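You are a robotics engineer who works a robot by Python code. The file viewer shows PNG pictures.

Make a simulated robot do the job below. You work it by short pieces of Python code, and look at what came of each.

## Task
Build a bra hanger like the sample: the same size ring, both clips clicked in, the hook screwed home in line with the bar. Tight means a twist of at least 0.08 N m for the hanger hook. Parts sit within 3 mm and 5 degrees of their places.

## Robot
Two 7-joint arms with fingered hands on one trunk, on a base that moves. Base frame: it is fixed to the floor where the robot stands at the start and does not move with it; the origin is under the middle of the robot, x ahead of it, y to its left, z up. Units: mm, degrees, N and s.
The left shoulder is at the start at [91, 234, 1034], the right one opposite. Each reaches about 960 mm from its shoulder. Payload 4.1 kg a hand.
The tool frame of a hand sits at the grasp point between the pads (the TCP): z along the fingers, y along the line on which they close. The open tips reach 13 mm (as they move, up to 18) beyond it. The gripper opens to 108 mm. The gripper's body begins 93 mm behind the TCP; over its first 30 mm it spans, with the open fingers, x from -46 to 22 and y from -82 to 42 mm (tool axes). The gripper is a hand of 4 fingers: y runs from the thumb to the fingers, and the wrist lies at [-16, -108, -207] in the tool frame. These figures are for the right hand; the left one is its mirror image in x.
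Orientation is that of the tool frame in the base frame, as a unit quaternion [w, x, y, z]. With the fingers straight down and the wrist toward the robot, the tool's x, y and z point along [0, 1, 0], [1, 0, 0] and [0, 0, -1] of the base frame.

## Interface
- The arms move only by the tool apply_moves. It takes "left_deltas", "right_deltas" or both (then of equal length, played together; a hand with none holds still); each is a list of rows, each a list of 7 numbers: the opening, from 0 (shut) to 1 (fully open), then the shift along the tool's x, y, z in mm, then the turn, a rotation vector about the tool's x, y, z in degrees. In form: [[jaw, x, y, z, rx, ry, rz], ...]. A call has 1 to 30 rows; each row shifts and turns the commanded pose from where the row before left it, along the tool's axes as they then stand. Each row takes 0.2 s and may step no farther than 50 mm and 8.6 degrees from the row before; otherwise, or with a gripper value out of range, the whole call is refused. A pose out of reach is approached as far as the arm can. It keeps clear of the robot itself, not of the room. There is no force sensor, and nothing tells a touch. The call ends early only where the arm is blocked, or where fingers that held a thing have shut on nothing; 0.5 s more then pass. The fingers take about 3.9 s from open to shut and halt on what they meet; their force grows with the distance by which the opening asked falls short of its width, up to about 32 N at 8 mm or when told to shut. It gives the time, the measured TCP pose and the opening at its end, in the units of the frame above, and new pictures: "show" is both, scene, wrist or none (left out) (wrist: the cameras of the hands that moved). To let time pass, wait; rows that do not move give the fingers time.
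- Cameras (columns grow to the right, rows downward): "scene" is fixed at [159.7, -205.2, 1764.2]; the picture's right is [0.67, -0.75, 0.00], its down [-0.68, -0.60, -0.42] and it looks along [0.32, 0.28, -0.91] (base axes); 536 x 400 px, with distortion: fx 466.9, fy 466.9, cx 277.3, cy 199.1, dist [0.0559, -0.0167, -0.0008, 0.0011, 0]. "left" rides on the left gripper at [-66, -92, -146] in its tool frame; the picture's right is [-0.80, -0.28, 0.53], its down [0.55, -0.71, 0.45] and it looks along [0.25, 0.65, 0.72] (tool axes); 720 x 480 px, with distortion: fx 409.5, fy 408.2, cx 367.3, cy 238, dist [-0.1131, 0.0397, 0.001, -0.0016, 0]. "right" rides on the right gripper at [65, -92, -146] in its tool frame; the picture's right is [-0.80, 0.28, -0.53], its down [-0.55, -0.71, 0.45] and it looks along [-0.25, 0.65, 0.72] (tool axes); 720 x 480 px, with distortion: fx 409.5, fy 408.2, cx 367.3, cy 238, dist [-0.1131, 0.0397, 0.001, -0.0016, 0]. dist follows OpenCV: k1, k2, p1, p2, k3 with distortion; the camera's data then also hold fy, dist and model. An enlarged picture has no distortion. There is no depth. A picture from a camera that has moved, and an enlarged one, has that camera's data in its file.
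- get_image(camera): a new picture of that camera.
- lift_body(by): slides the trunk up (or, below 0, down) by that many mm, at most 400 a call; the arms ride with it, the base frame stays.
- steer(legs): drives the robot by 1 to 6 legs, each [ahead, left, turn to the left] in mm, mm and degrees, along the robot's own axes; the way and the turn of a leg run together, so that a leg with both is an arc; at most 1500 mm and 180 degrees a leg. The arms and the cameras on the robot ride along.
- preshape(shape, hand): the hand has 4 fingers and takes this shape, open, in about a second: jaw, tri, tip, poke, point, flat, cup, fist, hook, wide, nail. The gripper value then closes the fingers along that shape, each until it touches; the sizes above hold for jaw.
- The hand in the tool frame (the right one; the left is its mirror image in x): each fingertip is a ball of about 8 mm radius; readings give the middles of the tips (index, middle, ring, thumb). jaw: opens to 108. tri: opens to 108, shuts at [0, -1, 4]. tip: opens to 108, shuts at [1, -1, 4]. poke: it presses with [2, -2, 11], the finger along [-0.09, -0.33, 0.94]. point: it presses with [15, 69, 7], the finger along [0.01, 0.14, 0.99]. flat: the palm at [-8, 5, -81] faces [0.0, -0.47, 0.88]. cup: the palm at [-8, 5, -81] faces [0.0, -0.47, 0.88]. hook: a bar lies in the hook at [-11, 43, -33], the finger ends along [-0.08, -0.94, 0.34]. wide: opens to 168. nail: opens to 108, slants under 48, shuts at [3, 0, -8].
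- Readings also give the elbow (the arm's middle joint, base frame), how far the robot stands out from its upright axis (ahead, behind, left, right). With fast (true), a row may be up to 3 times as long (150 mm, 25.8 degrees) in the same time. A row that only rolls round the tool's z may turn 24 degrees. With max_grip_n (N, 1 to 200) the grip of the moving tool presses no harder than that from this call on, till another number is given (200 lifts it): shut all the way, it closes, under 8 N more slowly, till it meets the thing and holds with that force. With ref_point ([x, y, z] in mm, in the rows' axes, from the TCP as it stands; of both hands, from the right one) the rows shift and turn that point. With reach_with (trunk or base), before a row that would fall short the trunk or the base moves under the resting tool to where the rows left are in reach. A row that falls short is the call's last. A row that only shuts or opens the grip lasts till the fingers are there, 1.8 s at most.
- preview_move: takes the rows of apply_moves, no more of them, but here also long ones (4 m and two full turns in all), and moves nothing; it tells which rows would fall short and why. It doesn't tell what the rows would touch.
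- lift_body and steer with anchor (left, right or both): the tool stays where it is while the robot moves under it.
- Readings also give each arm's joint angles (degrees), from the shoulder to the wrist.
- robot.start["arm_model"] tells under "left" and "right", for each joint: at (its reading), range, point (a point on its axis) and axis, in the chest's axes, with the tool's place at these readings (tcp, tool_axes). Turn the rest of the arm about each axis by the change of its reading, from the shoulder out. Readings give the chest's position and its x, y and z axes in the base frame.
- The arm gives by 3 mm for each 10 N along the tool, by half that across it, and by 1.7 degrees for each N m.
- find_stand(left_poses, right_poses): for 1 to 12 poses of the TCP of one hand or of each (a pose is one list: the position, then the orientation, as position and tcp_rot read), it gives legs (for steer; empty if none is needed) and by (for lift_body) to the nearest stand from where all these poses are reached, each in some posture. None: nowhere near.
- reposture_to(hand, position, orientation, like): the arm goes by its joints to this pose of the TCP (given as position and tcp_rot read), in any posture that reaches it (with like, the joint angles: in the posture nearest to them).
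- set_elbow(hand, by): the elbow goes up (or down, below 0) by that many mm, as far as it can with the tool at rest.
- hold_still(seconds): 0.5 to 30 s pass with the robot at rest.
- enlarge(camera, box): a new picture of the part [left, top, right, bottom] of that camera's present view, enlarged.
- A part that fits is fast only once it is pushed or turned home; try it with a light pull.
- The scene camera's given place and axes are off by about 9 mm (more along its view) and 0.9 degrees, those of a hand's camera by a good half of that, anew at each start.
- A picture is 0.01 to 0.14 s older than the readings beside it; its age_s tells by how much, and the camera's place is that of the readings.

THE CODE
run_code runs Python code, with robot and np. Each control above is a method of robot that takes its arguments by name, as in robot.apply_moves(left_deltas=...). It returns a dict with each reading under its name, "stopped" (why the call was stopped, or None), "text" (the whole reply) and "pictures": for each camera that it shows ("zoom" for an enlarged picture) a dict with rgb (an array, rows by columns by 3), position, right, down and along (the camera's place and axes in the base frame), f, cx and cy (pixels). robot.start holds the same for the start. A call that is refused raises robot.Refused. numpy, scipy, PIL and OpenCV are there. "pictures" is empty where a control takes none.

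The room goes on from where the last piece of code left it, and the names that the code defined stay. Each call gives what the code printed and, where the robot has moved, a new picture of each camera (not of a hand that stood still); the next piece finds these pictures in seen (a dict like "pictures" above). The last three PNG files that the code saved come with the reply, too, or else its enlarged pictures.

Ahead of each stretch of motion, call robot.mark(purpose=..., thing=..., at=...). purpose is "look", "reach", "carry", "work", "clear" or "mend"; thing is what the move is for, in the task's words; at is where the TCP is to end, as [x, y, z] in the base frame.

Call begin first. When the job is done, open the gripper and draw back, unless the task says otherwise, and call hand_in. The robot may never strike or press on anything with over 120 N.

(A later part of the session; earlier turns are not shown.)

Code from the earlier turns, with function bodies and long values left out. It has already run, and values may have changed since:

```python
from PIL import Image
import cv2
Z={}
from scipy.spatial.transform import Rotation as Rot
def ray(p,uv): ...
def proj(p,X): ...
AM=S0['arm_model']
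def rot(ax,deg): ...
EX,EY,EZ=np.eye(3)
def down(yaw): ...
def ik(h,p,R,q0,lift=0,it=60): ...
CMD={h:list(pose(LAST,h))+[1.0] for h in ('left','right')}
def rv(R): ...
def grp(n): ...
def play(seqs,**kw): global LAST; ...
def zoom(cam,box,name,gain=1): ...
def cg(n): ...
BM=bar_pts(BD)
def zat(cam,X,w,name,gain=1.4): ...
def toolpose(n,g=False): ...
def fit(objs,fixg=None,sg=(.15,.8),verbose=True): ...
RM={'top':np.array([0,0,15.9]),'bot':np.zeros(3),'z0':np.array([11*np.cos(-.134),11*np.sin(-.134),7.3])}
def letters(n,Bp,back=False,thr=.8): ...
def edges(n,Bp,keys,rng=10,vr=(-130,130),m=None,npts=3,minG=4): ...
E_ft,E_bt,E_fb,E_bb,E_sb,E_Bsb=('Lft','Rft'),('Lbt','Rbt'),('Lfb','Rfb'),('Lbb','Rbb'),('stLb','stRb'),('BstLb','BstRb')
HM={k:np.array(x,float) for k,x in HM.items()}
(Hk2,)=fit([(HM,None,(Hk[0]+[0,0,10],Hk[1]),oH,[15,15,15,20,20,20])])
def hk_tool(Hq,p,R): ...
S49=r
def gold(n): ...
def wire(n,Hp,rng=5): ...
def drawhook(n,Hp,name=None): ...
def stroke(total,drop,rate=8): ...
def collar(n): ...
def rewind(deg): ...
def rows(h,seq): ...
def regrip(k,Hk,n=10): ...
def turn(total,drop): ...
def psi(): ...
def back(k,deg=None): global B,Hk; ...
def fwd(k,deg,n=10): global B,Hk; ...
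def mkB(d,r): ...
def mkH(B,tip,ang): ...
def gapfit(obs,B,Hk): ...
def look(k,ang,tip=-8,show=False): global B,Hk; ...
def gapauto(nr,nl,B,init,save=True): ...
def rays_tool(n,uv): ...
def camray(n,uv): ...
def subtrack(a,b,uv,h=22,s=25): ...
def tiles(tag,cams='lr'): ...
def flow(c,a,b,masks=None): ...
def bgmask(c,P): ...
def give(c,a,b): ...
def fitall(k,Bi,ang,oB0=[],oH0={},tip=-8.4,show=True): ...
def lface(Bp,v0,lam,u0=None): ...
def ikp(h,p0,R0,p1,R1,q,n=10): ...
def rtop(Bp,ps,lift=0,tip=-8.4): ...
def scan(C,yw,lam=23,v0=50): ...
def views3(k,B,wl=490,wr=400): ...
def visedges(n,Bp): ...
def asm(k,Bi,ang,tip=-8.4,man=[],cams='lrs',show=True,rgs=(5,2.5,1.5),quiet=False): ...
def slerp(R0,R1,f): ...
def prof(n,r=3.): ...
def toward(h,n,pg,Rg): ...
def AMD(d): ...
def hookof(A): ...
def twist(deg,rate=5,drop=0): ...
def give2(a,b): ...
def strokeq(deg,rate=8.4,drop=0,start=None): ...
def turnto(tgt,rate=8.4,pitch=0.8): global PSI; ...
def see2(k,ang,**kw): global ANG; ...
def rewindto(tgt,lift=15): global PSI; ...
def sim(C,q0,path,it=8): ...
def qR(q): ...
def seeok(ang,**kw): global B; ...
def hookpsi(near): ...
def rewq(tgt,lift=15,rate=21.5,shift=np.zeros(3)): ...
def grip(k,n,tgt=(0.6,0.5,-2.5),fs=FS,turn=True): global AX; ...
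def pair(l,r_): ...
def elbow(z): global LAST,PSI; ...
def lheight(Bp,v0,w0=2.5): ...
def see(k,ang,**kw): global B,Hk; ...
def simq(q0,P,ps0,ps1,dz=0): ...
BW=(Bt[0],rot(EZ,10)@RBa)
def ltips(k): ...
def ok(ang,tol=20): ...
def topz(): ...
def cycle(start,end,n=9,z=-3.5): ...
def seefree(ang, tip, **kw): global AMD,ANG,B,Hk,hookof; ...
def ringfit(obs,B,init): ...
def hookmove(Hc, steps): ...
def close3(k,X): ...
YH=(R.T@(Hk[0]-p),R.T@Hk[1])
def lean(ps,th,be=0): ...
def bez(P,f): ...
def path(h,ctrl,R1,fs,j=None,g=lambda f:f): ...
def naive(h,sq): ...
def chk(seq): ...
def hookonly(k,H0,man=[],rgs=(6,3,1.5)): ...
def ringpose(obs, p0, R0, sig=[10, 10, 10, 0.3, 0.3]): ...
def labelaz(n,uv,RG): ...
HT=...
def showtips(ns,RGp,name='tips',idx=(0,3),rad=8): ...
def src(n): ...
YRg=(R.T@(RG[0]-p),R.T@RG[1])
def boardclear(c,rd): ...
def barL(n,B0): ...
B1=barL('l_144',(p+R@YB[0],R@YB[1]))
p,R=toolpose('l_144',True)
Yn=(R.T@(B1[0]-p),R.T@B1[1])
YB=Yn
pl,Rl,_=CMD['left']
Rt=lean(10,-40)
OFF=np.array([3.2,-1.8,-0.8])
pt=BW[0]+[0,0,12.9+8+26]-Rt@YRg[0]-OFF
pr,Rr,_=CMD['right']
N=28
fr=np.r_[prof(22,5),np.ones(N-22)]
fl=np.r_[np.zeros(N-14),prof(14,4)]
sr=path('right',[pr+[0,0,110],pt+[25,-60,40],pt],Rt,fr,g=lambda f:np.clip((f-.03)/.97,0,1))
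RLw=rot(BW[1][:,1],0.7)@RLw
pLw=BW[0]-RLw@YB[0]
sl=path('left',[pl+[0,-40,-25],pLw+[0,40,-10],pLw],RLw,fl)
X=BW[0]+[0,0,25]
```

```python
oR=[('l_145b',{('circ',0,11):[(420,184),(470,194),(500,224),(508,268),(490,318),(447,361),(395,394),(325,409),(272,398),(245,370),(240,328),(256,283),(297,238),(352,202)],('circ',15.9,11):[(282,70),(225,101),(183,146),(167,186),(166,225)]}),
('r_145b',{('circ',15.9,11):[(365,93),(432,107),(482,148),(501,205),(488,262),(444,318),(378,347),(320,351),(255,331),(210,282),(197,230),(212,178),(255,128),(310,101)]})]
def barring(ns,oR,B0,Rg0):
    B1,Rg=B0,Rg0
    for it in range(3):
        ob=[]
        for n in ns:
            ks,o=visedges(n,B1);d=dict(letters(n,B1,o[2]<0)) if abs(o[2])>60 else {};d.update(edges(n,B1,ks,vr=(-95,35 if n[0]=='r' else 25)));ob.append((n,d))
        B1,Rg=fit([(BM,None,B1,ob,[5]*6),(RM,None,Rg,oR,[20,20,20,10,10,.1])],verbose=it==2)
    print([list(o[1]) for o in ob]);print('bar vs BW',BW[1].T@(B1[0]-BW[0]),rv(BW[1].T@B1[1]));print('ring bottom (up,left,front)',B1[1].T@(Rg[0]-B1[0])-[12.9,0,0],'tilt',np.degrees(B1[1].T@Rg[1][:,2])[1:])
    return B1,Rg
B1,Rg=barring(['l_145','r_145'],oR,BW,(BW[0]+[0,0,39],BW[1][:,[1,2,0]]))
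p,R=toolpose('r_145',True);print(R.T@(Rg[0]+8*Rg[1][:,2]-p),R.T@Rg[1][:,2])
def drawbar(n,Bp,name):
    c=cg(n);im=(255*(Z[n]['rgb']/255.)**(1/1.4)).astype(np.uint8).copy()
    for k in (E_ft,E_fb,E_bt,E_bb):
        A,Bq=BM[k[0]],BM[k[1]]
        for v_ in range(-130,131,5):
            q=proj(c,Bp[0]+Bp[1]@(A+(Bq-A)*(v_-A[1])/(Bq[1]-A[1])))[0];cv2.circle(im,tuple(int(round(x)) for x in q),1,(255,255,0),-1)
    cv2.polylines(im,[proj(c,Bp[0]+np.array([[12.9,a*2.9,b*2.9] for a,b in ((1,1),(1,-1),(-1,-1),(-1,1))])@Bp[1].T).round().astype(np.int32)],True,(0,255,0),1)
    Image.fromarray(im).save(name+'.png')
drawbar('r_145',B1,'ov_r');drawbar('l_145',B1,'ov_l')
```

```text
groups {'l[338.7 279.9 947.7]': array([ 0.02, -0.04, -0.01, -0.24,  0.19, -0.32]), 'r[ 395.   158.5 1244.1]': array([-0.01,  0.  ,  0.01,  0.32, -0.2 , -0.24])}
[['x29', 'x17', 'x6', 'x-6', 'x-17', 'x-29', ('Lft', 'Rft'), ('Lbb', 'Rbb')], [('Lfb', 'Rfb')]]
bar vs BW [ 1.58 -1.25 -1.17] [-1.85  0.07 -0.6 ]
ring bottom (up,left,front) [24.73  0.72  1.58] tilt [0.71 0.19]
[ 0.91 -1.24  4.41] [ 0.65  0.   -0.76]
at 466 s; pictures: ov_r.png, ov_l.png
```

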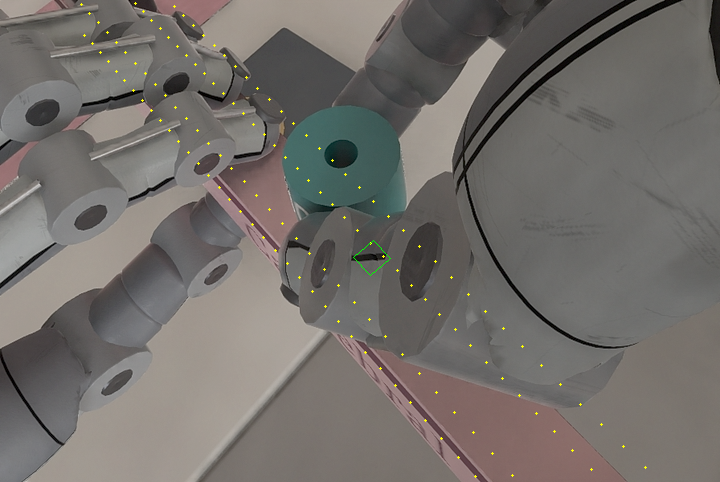

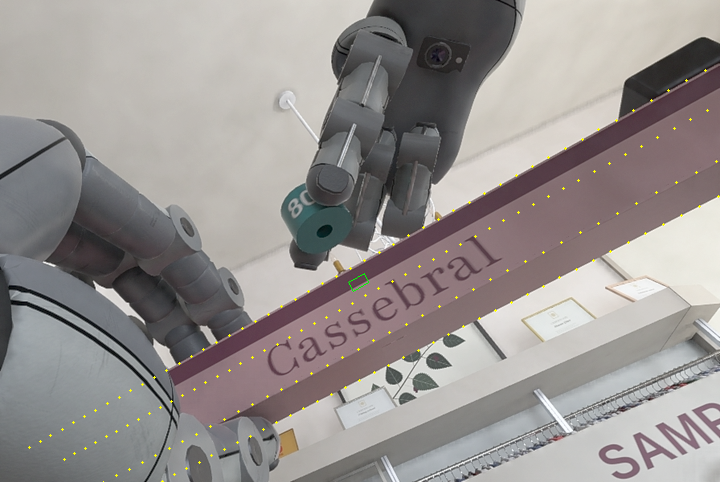

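```python
zoom('right',[285,320,525,480],'r_145c',1.6)
```

```text
at 466 s; pictures: r_145c.png
```

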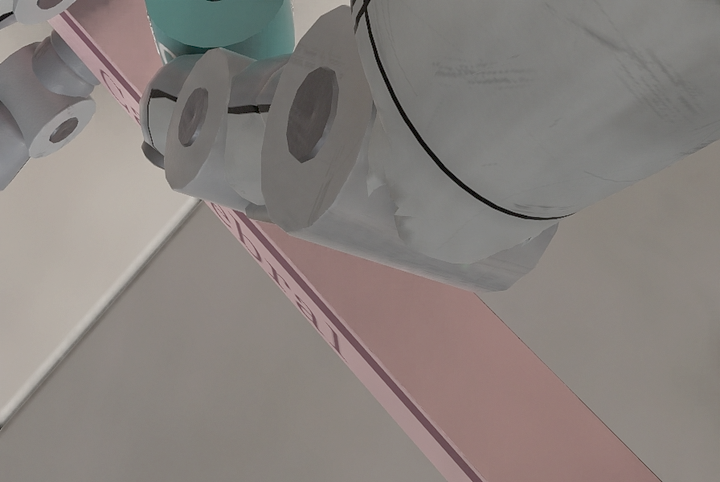

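```python
print({k:BM[k] for k in E_ft+E_fb+E_bt+E_bb})
man=[('r_145c',{E_bt:[(476,293),(570,388),(662,481)],E_fb:[(52,27),(202,199),(330,347),(448,481)]})]
def barring(ns,oR,B0,Rg0,man=[]):
    B1,Rg=B0,Rg0
    for it in range(3):
        ob=[]
        for n in ns:
            ks,o=visedges(n,B1);d=dict(letters(n,B1,o[2]<0)) if abs(o[2])>60 else {};d.update(edges(n,B1,ks,vr=(-95,35 if n[0]=='r' else 25)));ob.append((n,d))
        B1,Rg=fit([(BM,None,B1,ob+man,[5]*6),(RM,None,Rg,oR,[20,20,20,10,10,.1])],verbose=it==2)
    print([list(o[1]) for o in ob]);print('bar vs BW',BW[1].T@(B1[0]-BW[0]),rv(BW[1].T@B1[1]));print('ring bottom (up,left,front)',B1[1].T@(Rg[0]-B1[0])-[12.9,0,0],'tilt',np.degrees(B1[1].T@Rg[1][:,2])[1:])
    return B1,Rg
B1,Rg=barring(['l_145'],oR,B1,Rg,man)
drawbar('r_145c',B1,'ov_r')
```

```text
{'Lft': array([ 12.91, 134.53,   9.25]), 'Rft': array([  12.91, -134.53,    9.25]), 'Lfb': array([-12.91, 134.53,   9.25]), 'Rfb': array([ -12.91, -134.53,    9.25]), 'Lbt': array([ 12.91, 134.53,  -9.25]), 'Rbt': array([  12.91, -134.53,   -9.25]), 'Lbb': array([-12.91, 134.53,  -9.25]), 'Rbb': array([ -12.91, -134.53,   -9.25])}
  resid l_145 ('Lft', 'Rft') [-0.18 -0.31 -0.5 ]
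  groups {'l[338.7 279.9 947.7]': array([ 0.05, -0.01,  0.  , -0.37,  0.17, -1.32]), 'r[ 395.   158.5 1244.1]': array([ 0.02,  0.06, -0.02,  0.76, -0.93, -0.28])}
[['x29', 'x17', 'x6', 'x-6', 'x-17', 'x-29', ('Lft', 'Rft'), ('Lbb', 'Rbb')]]
bar vs BW [ 0.52 -1.35  0.87] [-2.   -1.47 -0.85]
ring bottom (up,left,front) [26.53  0.89 -2.17] tilt [ 1.25 -1.79]
at 466 s; pictures: ov_r.png
```

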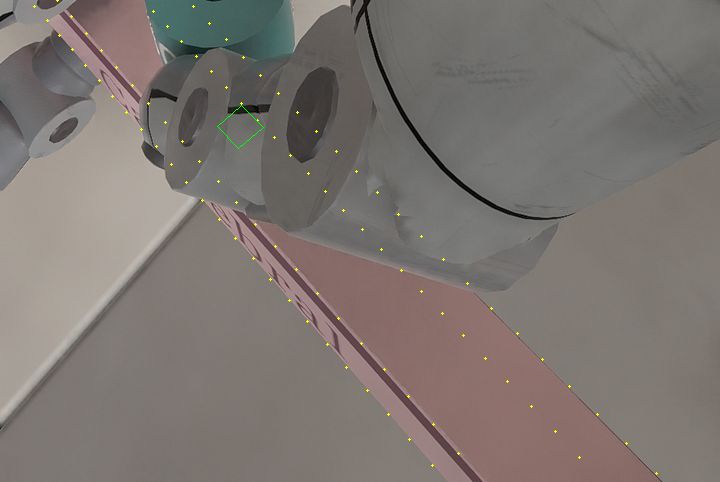

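```python
pr,Rr,_=CMD['right'];c0=Rg[0];tg=B1[0]+B1[1]@[12.9+4,0,0]
D=Rot.from_rotvec(0.7*np.cross(Rg[1][:,2],B1[1][:,0])).as_matrix();p,R=toolpose('r_145',True)
pn=pr+(tg+D@(p-c0)-p);Rn=D@Rr
robot.mark(purpose='carry',thing='size ring',at=[float(x) for x in pn+OFF])
play({'right':path('right',[pn],Rn,prof(5,2))})
Rg=(tg,D@Rg[1])
zoom('left',[230,40,720,400],'l_146',1.5);zat('left',tg+[0,0,7],120,'l_146b',1.6);zoom('right',[298,278,418,358],'r_146b',1.5);zoom('right',[250,280,550,480],'r_146c',1.6)
```

```text
t 467.1 stopped None
right [ 476.1  217.5 1066.5] err [ 2.22 -1.73 -0.99] [-0.07  0.12 -0.23] w 12.0 tips [[0.1, 13.3, 4.7], [-8.8, -3.1, -62.6], [-27.3, -4.6, -71.4], [-1.1, -18.2, 4.0]] q [39.2, 9.4, -65.1, 116.4, 8.2, -73.7, 94.3] el [332.8, -244.2, 1061.6]
at 467 s; pictures: scene, right, l_146b.png, r_146b.png, r_146c.png
```

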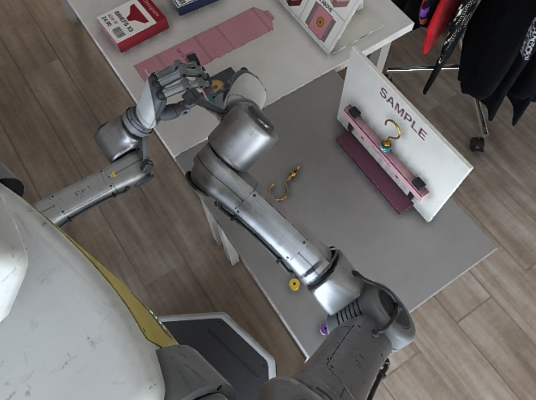

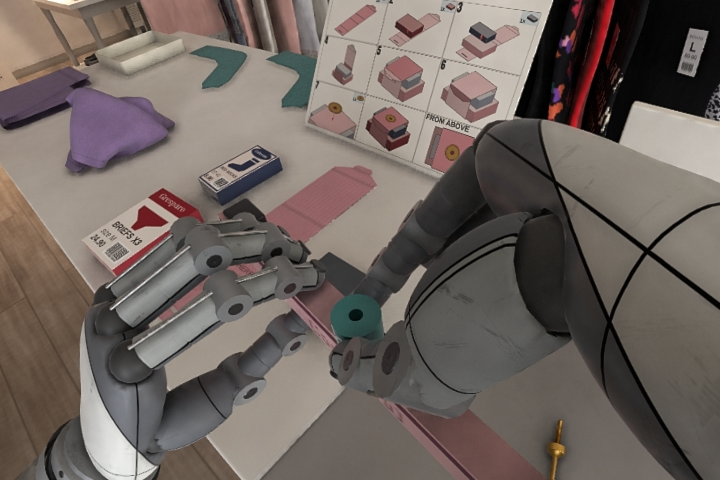

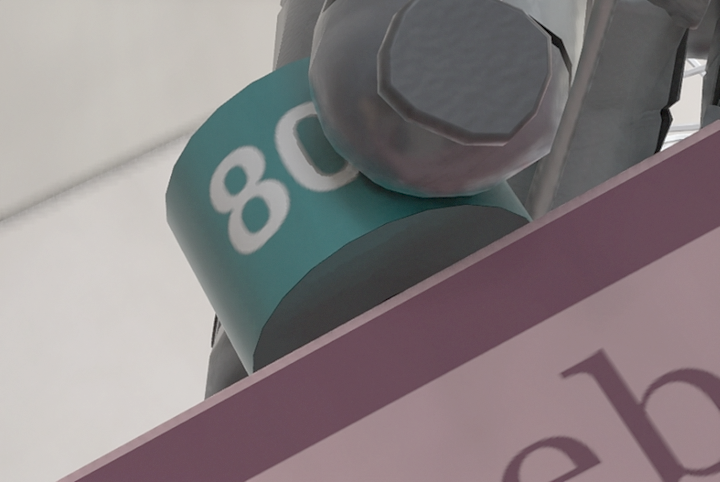

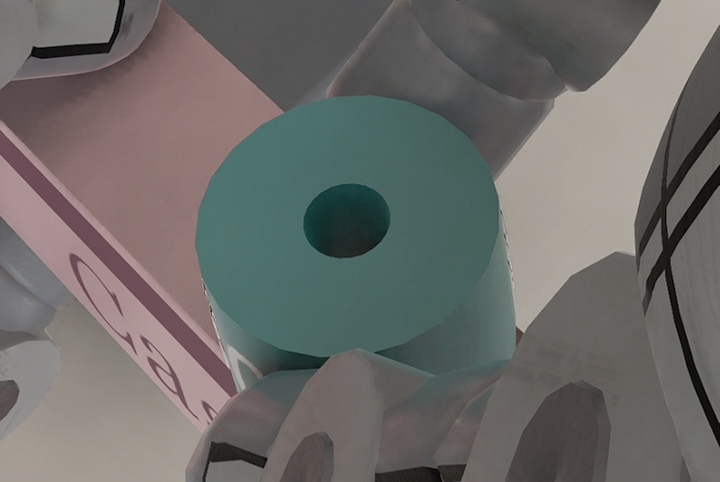

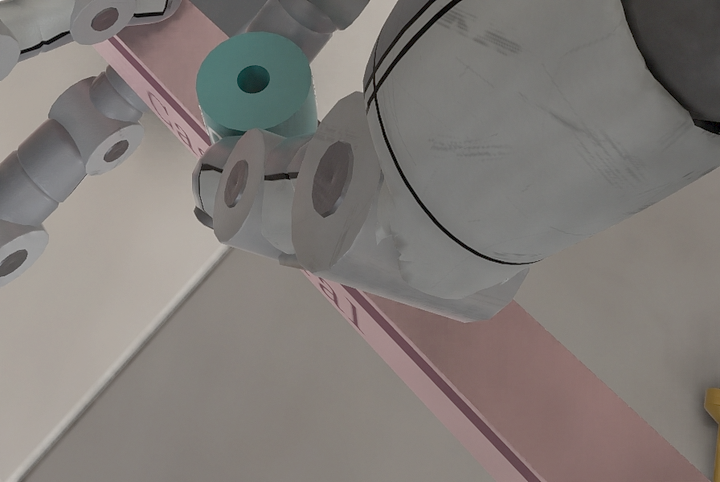

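```python
oR=[('l_146b',{('circ',0,11):[(253,370),(263,328),(297,280),(347,243),(420,212),(470,205),(520,215)],('circ',15.9,11):[(308,57),(250,86),(195,136),(170,180),(167,215)]}),
('r_146b',{('circ',15.9,11):[(365,95),(432,110),(480,152),(499,208),(486,266),(442,322),(378,351),(320,356),(255,336),(208,286),(195,234),(210,181),(255,129),(310,102)]})]
man=[('r_146c',{E_bt:[(515,298),(620,390),(715,477)],E_fb:[(305,272),(400,377),(496,481)],E_ft:[(360,291),(450,382),(547,481)]}),('r_146b',{E_bt:[(168,6),(282,110)],E_ft:[(0,122),(110,236),(222,352)],E_fb:[(0,217),(100,324),(198,429)]}),('l_146b',{E_ft:[(58,481),(250,376),(535,219),(719,120)]})]
B1,Rg=barring(['l_146'],oR,B1,Rg,man)
drawbar('r_146b',B1,'ov_r')
```

```text
groups {'l[338.6 280.1 947.6]': array([ 0.04, -0.05, -0.05, -0.47,  0.51, -1.9 ]), 'r[ 389.8  158.3 1218.3]': array([ 0.04, -0.  ,  0.02,  0.95, -1.2 , -0.65])}
[['x29', 'x17', 'x6', 'x-6', 'x-17', 'x-29', ('Lft', 'Rft'), ('Lbb', 'Rbb')]]
bar vs BW [-0.07 -1.08  0.24] [-1.12 -1.41 -0.65]
ring bottom (up,left,front) [3.43 0.23 0.83] tilt [-0.34  0.06]
at 467 s; pictures: ov_r.png
```

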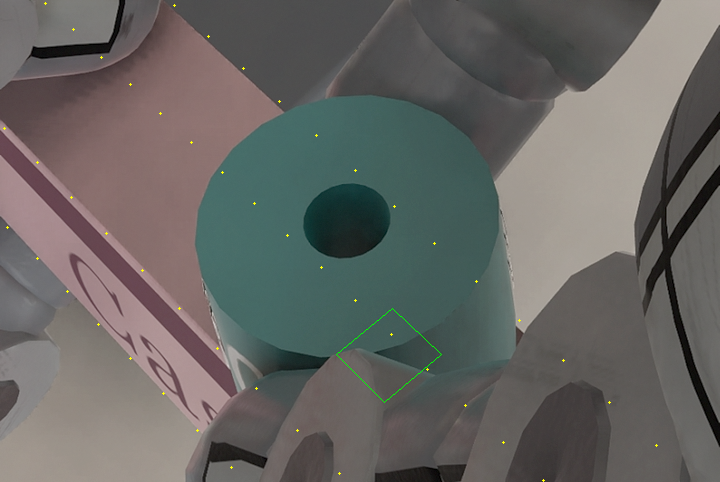

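```python
pr,Rr,_=CMD['right'];d=B1[1]@[-3.5,-0.2,-0.7];pn=pr+d
robot.mark(purpose='carry',thing='size ring',at=[float(x) for x in pn+OFF])
play({'right':[(pr+.65*d,Rr,0),(pn,Rr,0)]})
Rg=(Rg[0]+d,Rg[1])
zoom('left',[230,40,720,400],'l_147',1.5);zat('left',tg+[0,0,7],120,'l_147b',1.6);zoom('right',[298,278,418,358],'r_147b',1.5);zoom('right',[250,280,550,480],'r_147c',1.6)
```

```text
t 468.0 stopped None
right [ 477.   216.9 1063. ] err [ 2.45 -1.89 -1.  ] [-0.07  0.12 -0.23] w 12.5 tips [[0.1, 13.3, 4.7], [-8.8, -3.1, -62.6], [-27.3, -4.6, -71.4], [-0.7, -17.8, 2.6]] q [38.9, 9.6, -65.2, 116.2, 8.0, -73.2, 94.2] el [329.4, -243.6, 1060.5]
at 468 s; pictures: scene, l_147b.png, r_147b.png, r_147c.png
```

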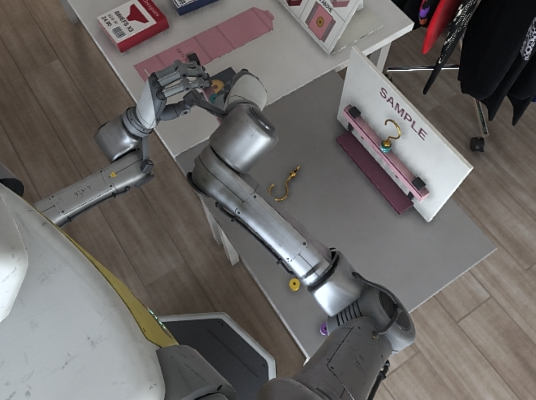

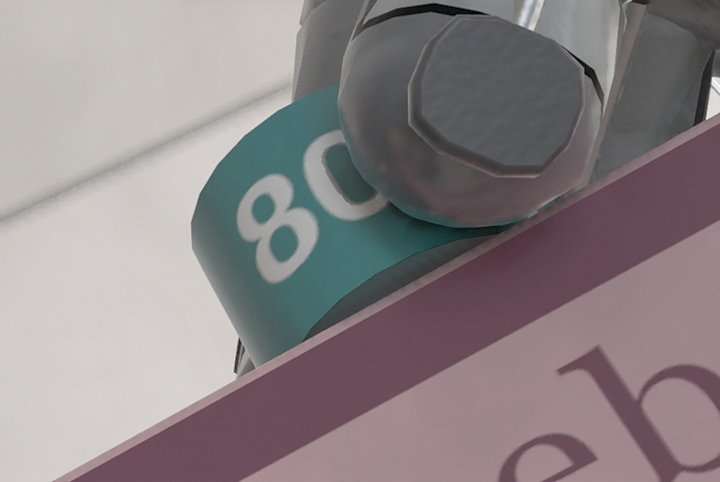

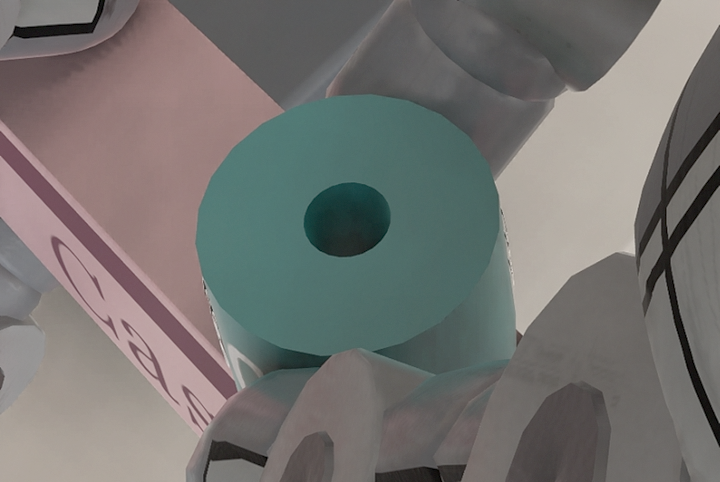

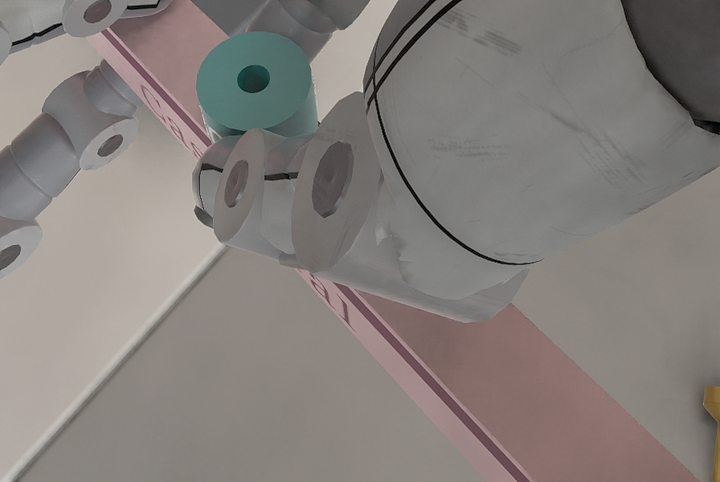

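```python
oR=[('l_147b',{('circ',0,11):[(303,340),(325,311),(375,274),(445,243),(500,234)],('circ',15.9,11):[(338,83),(280,110),(225,157),(197,200),(192,243)]}),
('r_147b',{('circ',15.9,11):[(365,94),(432,109),(480,151),(499,207),(486,265),(442,321),(378,350),(320,355),(255,335),(208,285),(195,233),(210,180),(255,128),(310,101)]})]
man=[('r_147c',{E_bt:[(512,303),(605,391),(701,481)],E_fb:[(296,268),(390,376),(483,481)],E_ft:[(352,289),(442,384),(534,481)]}),('r_147b',{E_bt:[(168,0),(282,110)],E_ft:[(0,121),(110,238),(225,361)],E_fb:[(0,218),(100,328),(197,435)]}),('l_147b',{E_ft:[(52,481),(303,342),(500,234),(719,114)]})]
B1,Rg=barring(['l_147'],oR,B1,Rg,man)
```

```text
resid r_147c ('Lfb', 'Rfb') [ 0.58  0.1  -0.09]
  resid r_147b ('Lbt', 'Rbt') [-0.35 -0.48]
  groups {'l[338.6 280.  947.7]': array([-0.01, -0.05,  0.01, -0.83,  1.27, -2.73]), 'r[ 390.4  158.5 1214.4]': array([ 0.  ,  0.07, -0.01,  1.42, -1.28, -1.63])}
[['x29', 'x17', 'x6', 'x-6', 'x-17', 'x-29', ('Lft', 'Rft'), ('Lbb', 'Rbb')]]
bar vs BW [-1.06 -0.6   0.86] [-2.02 -1.04 -0.95]
ring bottom (up,left,front) [ 0.95 -0.27 -0.45] tilt [-0.1   0.81]
at 468 s; pictures: none, as the robot has not moved
```

```python
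pr,Rr,_=CMD['right'];d=B1[1]@[-0.7,0.1,0.0];pn=pr+d
robot.mark(purpose='clear',thing='size ring',at=[float(x) for x in pn+OFF])
play({'right':[(pn,Rr,0),(pn,Rr,0),(pn,Rr,.34)]})
zoom('left',[230,40,720,400],'l_148',1.5);zat('left',tg+[0,0,7],120,'l_148b',1.6);zoom('right',[298,288,418,368],'r_148b',1.5);zoom('right',[250,280,550,480],'r_148c',1.6)
```

```text
t 470.1 stopped None
right [ 477.8  217.2 1062.7] err [ 3.2  -1.69 -0.61] [-0.07  0.12 -0.23] w 38.6 tips [[0.3, 26.1, 3.6], [-8.6, -4.5, -53.7], [-26.6, -7.5, -59.8], [-2.7, -26.0, 2.9]] q [38.9, 9.5, -65.2, 116.0, 7.9, -73.1, 94.2] el [330.5, -248.4, 1062.2]
at 470 s; pictures: scene, right, l_148b.png, r_148b.png, r_148c.png
```

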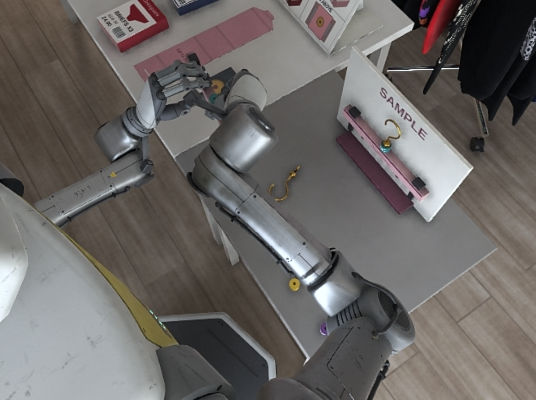

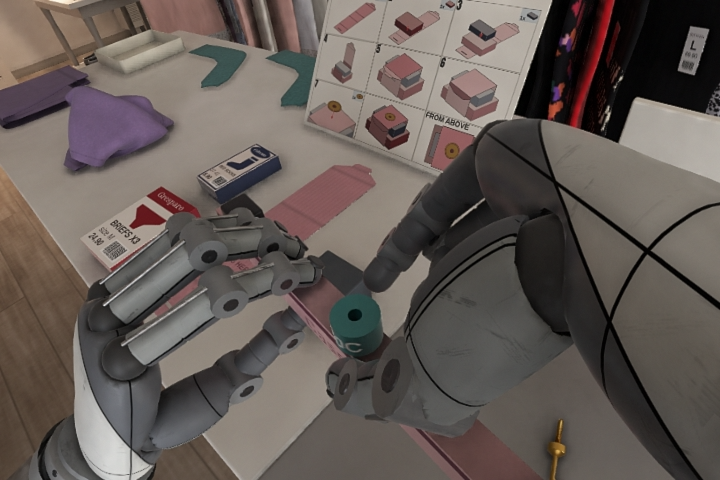

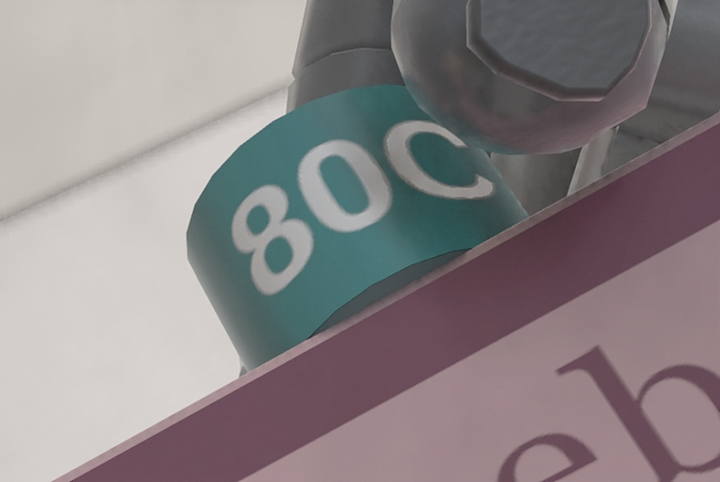

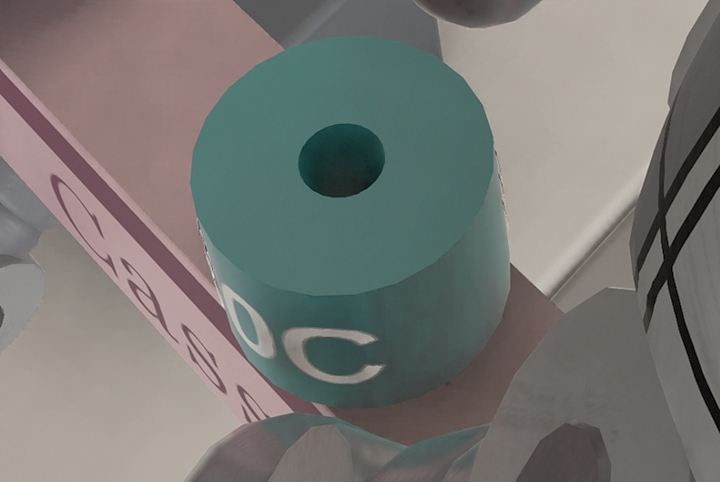

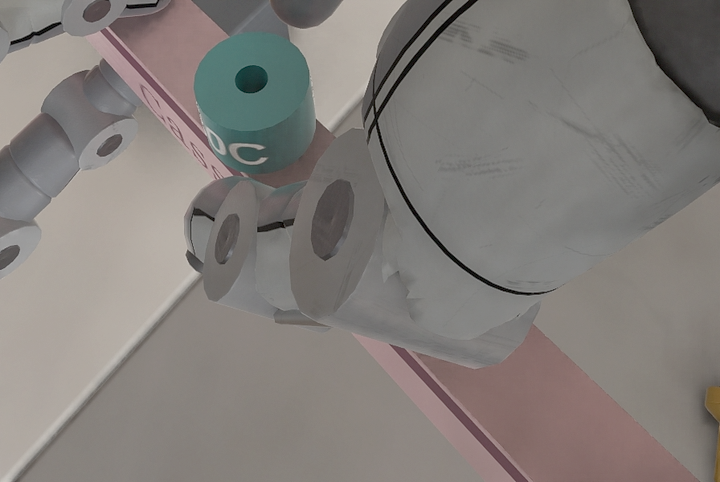

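```python
B1=barL('l_148',B1)
def onbar(n,uv,Bp,ax,val):
    o,d=ray(cg(n),uv);o=Bp[1].T@(o-Bp[0]);d=Bp[1].T@d;return o+d*(val-o[ax])/d[ax]
print(BW[1].T@(B1[0]-BW[0]),rv(BW[1].T@B1[1]))
print(onbar('l_148b',(312,336),B1,2,9.25),onbar('l_148b',(470,249),B1,2,9.25))
ringfit([('l_148b',0,11,[(312,336),(345,302),(400,270),(450,252),(470,249)]),('l_148b',15.9,11,[(405,85),(350,88),(280,117),(222,163),(192,208),(187,252)])],B1,[0,0])
zat('scene',HT[0]+HT[1]@[0,0,50],70,'s_148',1.2);zoom('right',[480,390,615,480],'r_148',1.5)
drawhook('s_148',HT,'ov_s');drawhook('r_148',HT,'ov_r');print(HM)
```

```text
[ 1.09 -1.5  -0.61] [-1.25 -0.1  -0.49]
[12.69  5.88  9.25] [12.68 -5.7   9.25]
ring left,front,up [ 0.1   0.18 -0.04] tilt [-1.51 -0.34] rms 0.44
{'tip': array([ 0. ,  0. , -0.7]), 'c0': array([ 0. ,  0. , 24.3]), 'c1': array([ 0. ,  0. , 30.5]), 'cone': array([ 0. ,  0. , 34.7]), 'elb': array([ 0. ,  0. , 54.3]), 'k1': array([-15.3,   0. ,  68.8]), 'k2': array([-19.7,   0. ,  78.1]), 'k3': array([-20.1,   0. ,  86.4]), 'k4': array([-17.4,   0. ,  93.9]), 'k5': array([-11.3,   0. ,  99.6]), 'k6': array([ -3.2,   0. , 102.9]), 'k7': array([  5.4,   0. , 102.9]), 'k8': array([13.1,  0. , 99.1]), 'k9': array([18.7,  0. , 92. ]), 'k10': array([21.1,  0. , 83.4]), 'end': array([20.3,  0. , 75.2])}
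at 470 s; pictures: r_148.png, ov_s.png, ov_r.png
```

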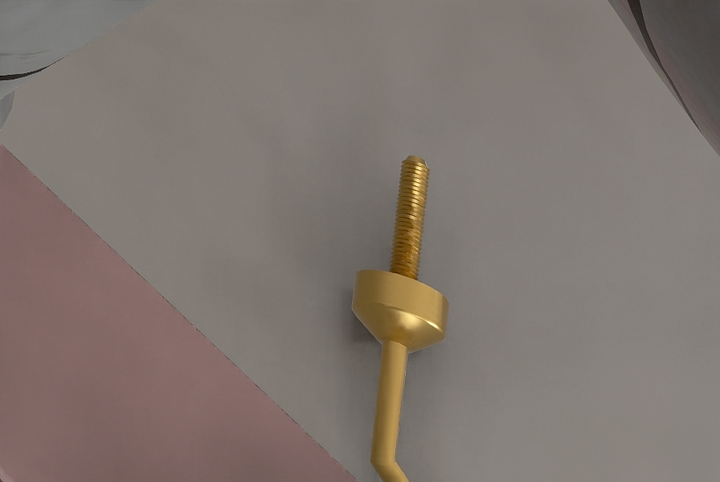

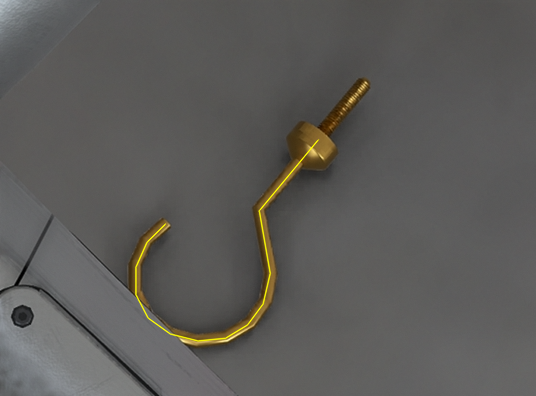

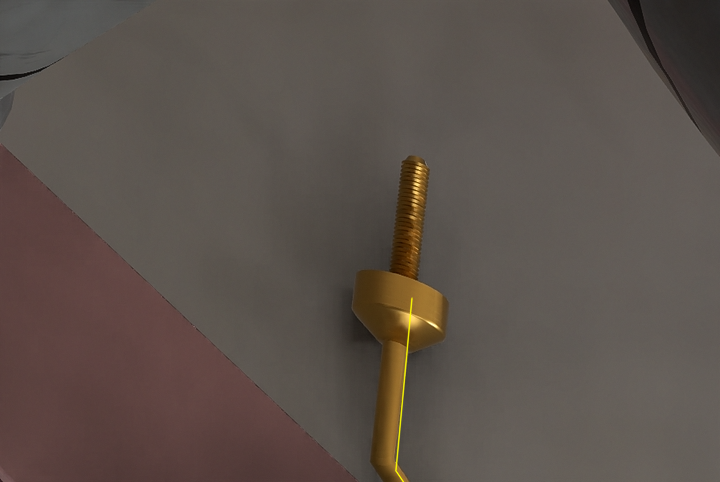

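```python
print(YH);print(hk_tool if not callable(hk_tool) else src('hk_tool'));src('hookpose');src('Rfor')
for nm in ('S43','S44','S45','S46','S47','S48','S49','S50','S51','S52'):
    s=globals()[nm]
    try: print(nm,s['right_position'],s['right_width'],s['right_shape'],s['right_fingertips'],rv(qR(s['right_tcp_rot'])@down(0).T))
    except Exception as e: print(nm,type(s),e)
import re
print([k for k in Z if re.search(r'(4[3-9]|5[0-3])',k) and not re.search(r'1[34]\d',k)])
```

```text
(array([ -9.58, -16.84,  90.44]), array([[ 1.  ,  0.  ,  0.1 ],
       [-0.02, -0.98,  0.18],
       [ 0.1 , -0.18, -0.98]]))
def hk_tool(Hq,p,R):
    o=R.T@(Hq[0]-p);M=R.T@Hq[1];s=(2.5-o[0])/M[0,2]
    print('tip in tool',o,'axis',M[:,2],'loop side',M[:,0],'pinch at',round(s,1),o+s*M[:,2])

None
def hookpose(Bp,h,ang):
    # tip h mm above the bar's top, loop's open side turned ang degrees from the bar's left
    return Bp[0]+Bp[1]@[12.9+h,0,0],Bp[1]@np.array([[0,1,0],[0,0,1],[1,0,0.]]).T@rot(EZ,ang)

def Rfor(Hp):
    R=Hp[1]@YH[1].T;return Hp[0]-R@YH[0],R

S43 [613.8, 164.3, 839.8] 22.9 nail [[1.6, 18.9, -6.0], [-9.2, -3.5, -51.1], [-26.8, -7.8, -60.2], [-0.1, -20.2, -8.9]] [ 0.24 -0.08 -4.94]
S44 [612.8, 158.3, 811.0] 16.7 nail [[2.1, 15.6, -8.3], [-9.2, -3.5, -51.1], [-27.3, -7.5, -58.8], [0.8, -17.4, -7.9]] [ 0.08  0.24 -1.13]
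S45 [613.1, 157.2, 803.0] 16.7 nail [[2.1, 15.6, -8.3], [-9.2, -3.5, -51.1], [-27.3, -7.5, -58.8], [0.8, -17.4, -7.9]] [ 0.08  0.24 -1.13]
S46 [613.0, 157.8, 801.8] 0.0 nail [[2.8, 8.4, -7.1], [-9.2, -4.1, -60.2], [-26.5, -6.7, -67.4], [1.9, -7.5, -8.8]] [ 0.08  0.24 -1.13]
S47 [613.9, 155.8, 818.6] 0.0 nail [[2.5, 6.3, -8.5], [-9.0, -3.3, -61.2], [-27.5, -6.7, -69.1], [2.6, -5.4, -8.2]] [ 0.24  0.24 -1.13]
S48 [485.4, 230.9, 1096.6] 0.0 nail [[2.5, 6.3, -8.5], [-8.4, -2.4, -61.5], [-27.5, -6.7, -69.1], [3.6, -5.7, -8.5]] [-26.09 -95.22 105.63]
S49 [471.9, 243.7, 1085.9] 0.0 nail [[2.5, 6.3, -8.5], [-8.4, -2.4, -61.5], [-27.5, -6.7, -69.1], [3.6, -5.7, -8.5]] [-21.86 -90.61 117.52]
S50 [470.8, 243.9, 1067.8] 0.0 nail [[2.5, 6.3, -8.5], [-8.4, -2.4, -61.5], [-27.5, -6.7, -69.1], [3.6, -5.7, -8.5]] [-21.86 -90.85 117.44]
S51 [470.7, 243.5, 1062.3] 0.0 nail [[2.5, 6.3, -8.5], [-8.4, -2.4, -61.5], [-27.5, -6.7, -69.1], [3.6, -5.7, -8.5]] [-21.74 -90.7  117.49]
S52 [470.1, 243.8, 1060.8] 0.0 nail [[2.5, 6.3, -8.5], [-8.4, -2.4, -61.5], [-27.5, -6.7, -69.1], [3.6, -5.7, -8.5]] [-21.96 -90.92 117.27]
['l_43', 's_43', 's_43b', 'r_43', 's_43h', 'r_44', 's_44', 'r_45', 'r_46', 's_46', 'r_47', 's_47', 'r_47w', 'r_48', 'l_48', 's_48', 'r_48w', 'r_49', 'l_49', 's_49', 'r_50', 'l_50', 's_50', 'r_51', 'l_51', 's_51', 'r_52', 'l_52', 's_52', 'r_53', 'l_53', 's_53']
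at 470 s; pictures: none, as the robot has not moved
```

```python
def mont(ns,name,g=1.4,cols=2):
    ims=[]
    for n in ns:
        im=(255*(Z[n]['rgb']/255.)**(1/g)).astype(np.uint8)[:482];ims.append(cv2.copyMakeBorder(im,0,482-im.shape[0],0,720-im.shape[1],cv2.BORDER_CONSTANT))
    while len(ims)%cols: ims.append(ims[0]*0)
    Image.fromarray(np.vstack([np.hstack(ims[i:i+cols]) for i in range(0,len(ims),cols)])).save(name+'.png')
mont(['r_45','r_46','r_47','r_47w'],'m1');mont(['l_49','r_49','l_52','s_52'],'m2')
```

```text
at 470 s; pictures: m1.png, m2.png
```

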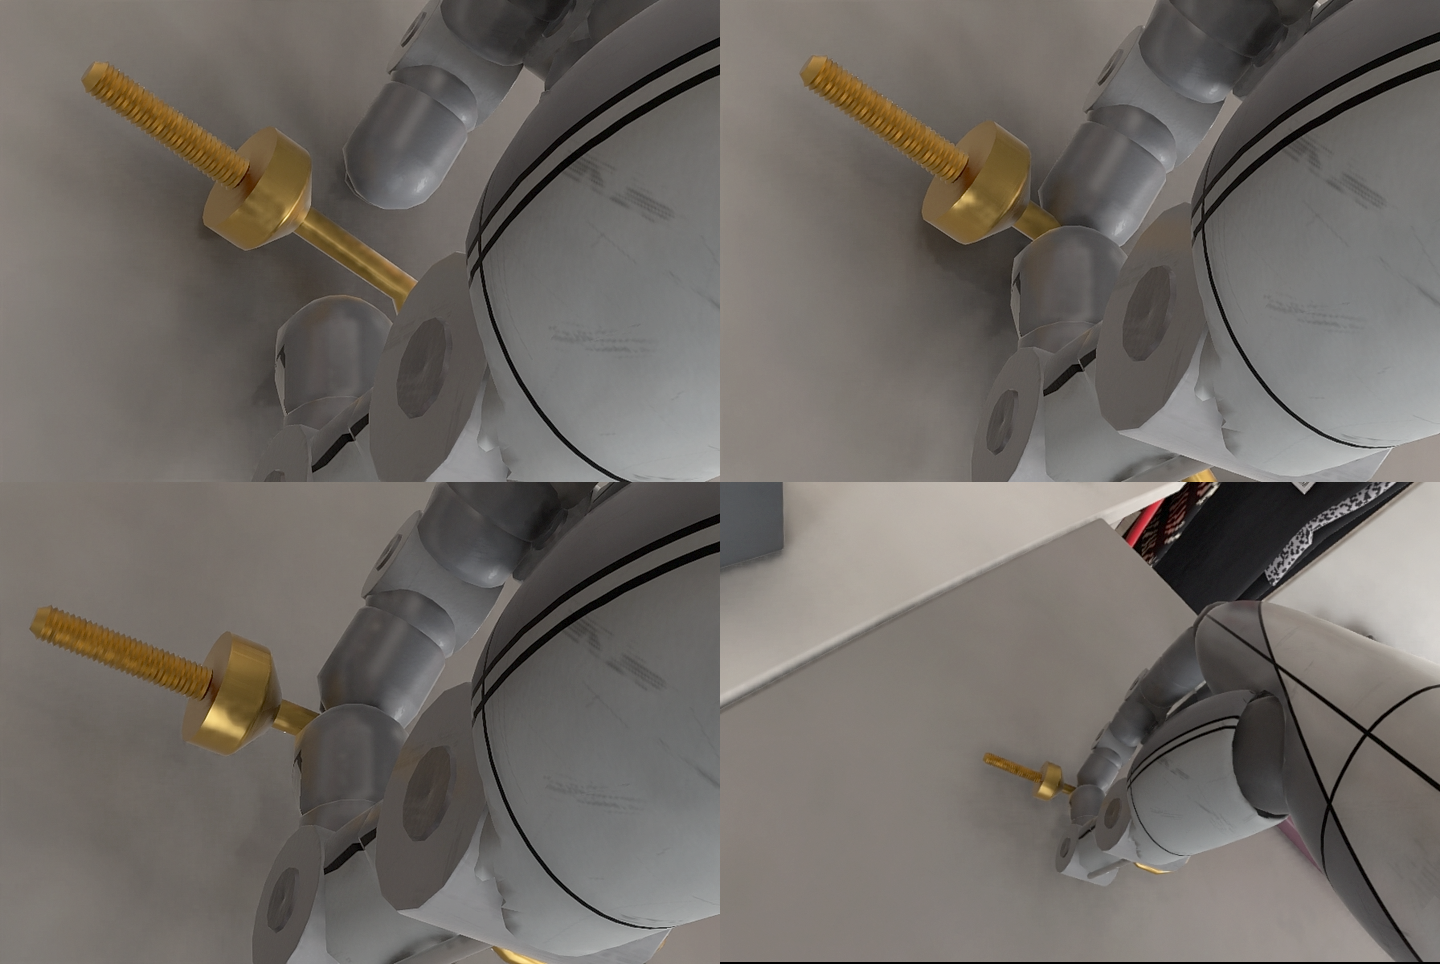

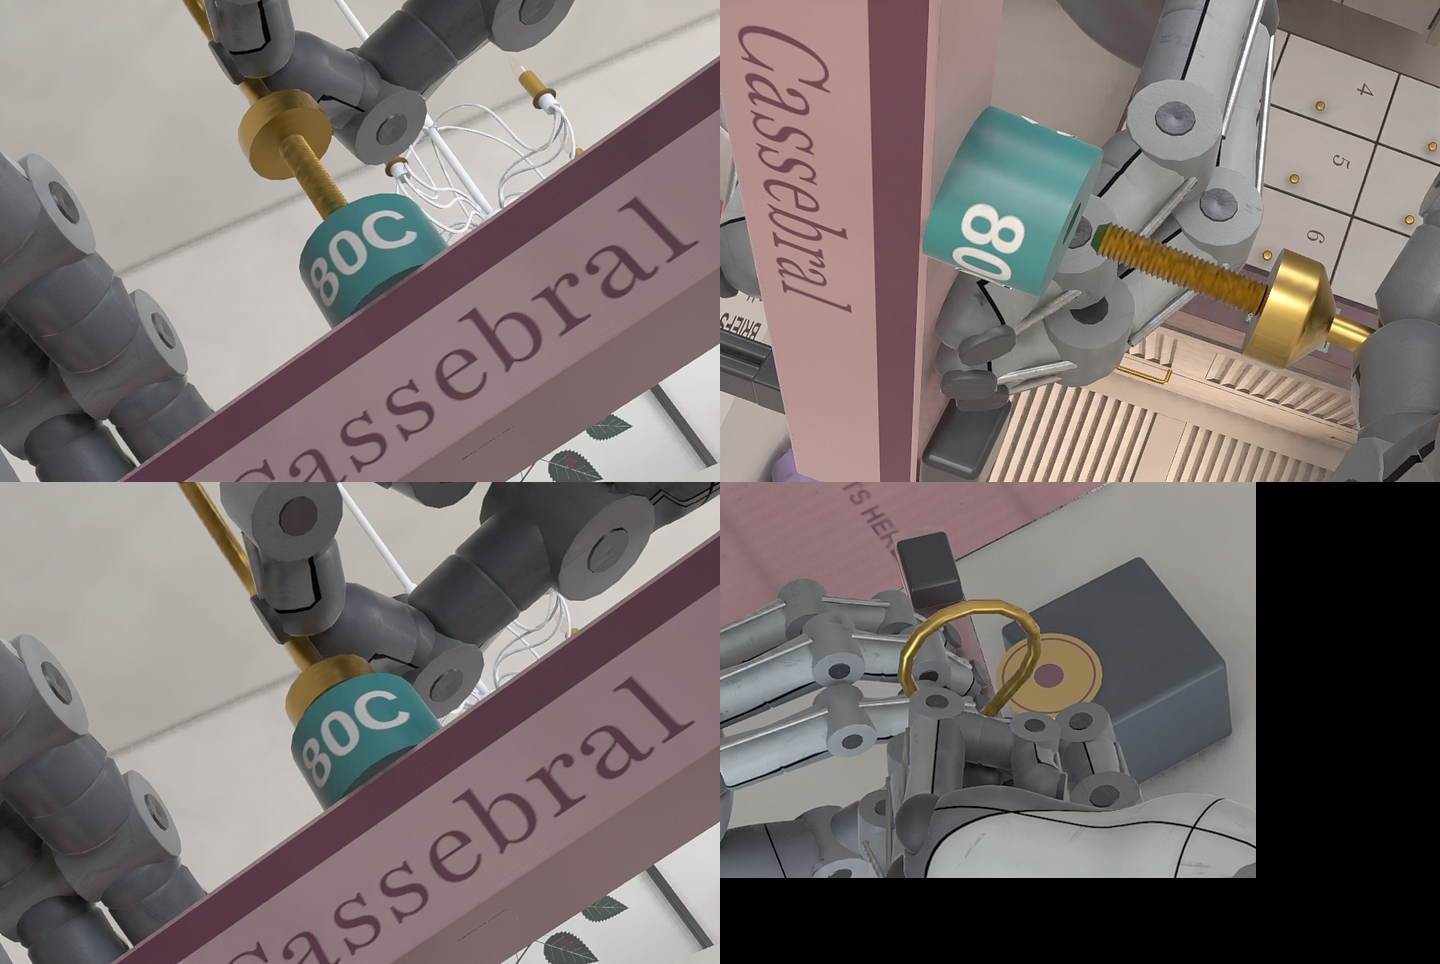

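```python
R_=qR(S49['right_tcp_rot']);print('hook axis in tool then',R_.T@EZ, 'bar tilt?',R_)
for n in ('r_44','r_45','r_46','r_47'): print(n,toolpose(n,True)[0],toolpose(n)[0])
print(Hk2)
print(np.array(AM['right']['range']))
```

```text
hook axis in tool then [-0.96  0.09 -0.28] bar tilt? [[-0.23 -0.83  0.52]
 [-0.19  0.56  0.81]
 [-0.96  0.09 -0.28]]
r_44 [611.22 158.06 810.46] [611.22 158.06 810.46]
r_45 [611.44 156.64 801.89] [611.44 156.64 801.89]
r_46 [611.57 155.67 801.84] [611.57 155.67 801.84]
r_47 [613.83 156.52 818.73] [612.83 157.42 818.29]
(array([608.69, 204.18, 817.34]), array([[ 0.99, -0.13,  0.12],
       [ 0.13,  0.09, -0.99],
       [ 0.11,  0.99,  0.11]]), array([], dtype=float64))
[[ -66.  170.]
 [ -23.  147.]
 [-147.  147.]
 [   2.  144.]
 [-164.  164.]
 [-115.  115.]
 [-172.  172.]]
at 470 s; pictures: none, as the robot has not moved
```

```python
HT2=hookonly('148',HT)
top=HT[0]+HT[1]@[0.5,0,102.9];print(top)
PN=np.array([2.6,0,0.])
pr,Rr,_=CMD['right']
def rpath(ctrl,angs,fs,j,g=lambda f:f):
    p0=CMD['right'][0];return [(bez([p0]+list(ctrl),f),lean(*bez(angs,g(f))),j) for f in fs]
print(rv(Rr@lean(10,-40).T))
for ps in (183,175):
    Rn=down(ps);pn=np.r_[top[:2],802]-Rn@PN
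    for q_ in ([60,10,-80,90,60,-60,-20],[80,0,-100,60,100,-90,-60]):
        q,e,mg,el=ik('right',pn,Rn,np.array(q_,float),330);print(ps,q.round(),round(e,3),round(mg),el.round())
Rn=down(159);pn=BW[0]+[0,0,13+103];q,e,mg,el=ik('right',pn,Rn,q,330);print(q.round(),e,mg,el)
```

```text
resid s_148 ('k1', 'k2') [0.46]
  groups {'r[ 390.6  158.8 1214.6]': array([-0.02,  0.07, -0.04,  0.26,  0.02, -0.14])}
[1, 10] tip [588.33  93.61 807.42] top [485.84  86.62 801.51] axis [-1.   -0.07 -0.06] open [-0.07  1.    0.06]
  in tool: tip [-273.13   82.15  105.81] top [-267.49  -18.49  114.87] axis [ 0.06 -0.99  0.09] open [0.79 0.1  0.6 ]
[484.95  86.72 802.84]
[ 0.31 -1.5   0.  ]
183 [  63.   -1.  -83.   53.  100.  -88. -120.] 0.0 22 [ 411. -137. 1163.]
183 [  63.   -1.  -83.   53.  100.  -88. -120.] 0.0 22 [ 411. -137. 1163.]
175 [  62.    1.  -81.   56.  100.  -85. -113.] 0.0 24 [ 413. -155. 1158.]
175 [  62.    1.  -81.   56.  100.  -85. -113.] 0.0 24 [ 413. -155. 1158.]
[ 91.   5. -62.  72. 119. -89. -73.] 4.3414878281622203e-16 26.308327916830308 [ 463.82 -124.2  1350.65]
at 470 s; pictures: ov_r.png, ov_s.png
```

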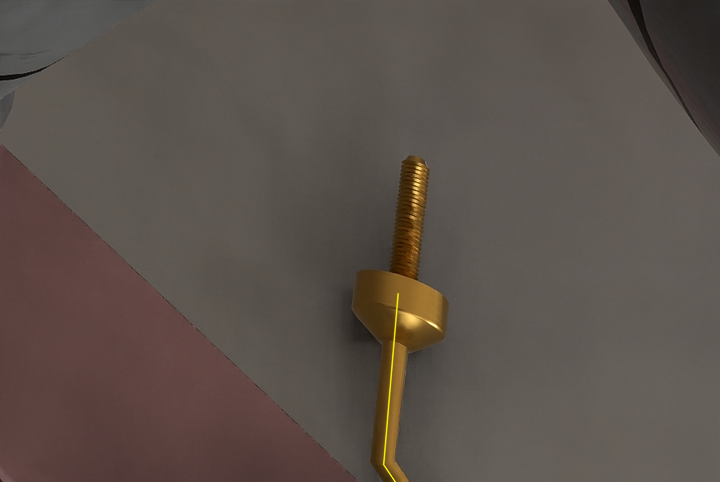

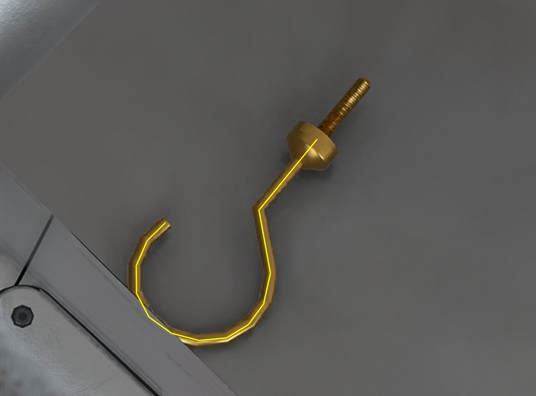

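```python
pr,Rr,_=CMD['right'];P1=np.array([545,150,1125.])
s1=path('right',[pr+[0,-4,45],pr+[15,-25,62],P1],lean(62,-5),prof(12,3),g=lambda f:np.clip((f-.14)/.86,0,1))
chk({'right':s1});print(np.array([s[0]-pr for s in s1]).round(1))
```

```text
hands / right-bar / right margin / q6 / left margin / board / table
[[ 25  28  33  40  48  56  64  73  83  95 104 109]
 [  9  16  25  32  39  45  52  60  69  81  91  96]
 [ 27  26  25  25  25  25  26  27  29  31  32  33]
 [-75 -76 -77 -76 -75 -74 -73 -71 -70 -68 -68 -67]
 [ 43  43  43  43  43  43  43  43  43  43  43  43]
 [234 235 235 235 222 214 212 215 210 200 193 188]
 [193 196 211 233 257 281 305 326 330 333 333 333]]
left [-16.  20. -10. 100.  -4.  51.  26.] [ -8. 361. 989.]
right [ 71.  25. -64. 111.  60. -67.  37.] [ 461. -291. 1256.]
max step [(np.float64(0.0), np.float64(0.0)), (np.float64(17.3), np.float64(7.2))]
every row is in reach
[[  0.1  -0.5   4.4]
 [  0.5  -1.7  12.7]
 [  2.   -4.5  23.7]
 [  4.7  -8.3  33.2]
 [  8.8 -13.3  41.2]
 [ 14.4 -19.5  47.8]
 [ 21.7 -26.8  53.1]
 [ 30.8 -35.4  57. ]
 [ 41.8 -45.3  59.7]
 [ 55.  -56.4  61.3]
 [ 65.  -64.6  61.7]
 [ 70.4 -68.9  61.7]]
at 470 s; pictures: scene
```

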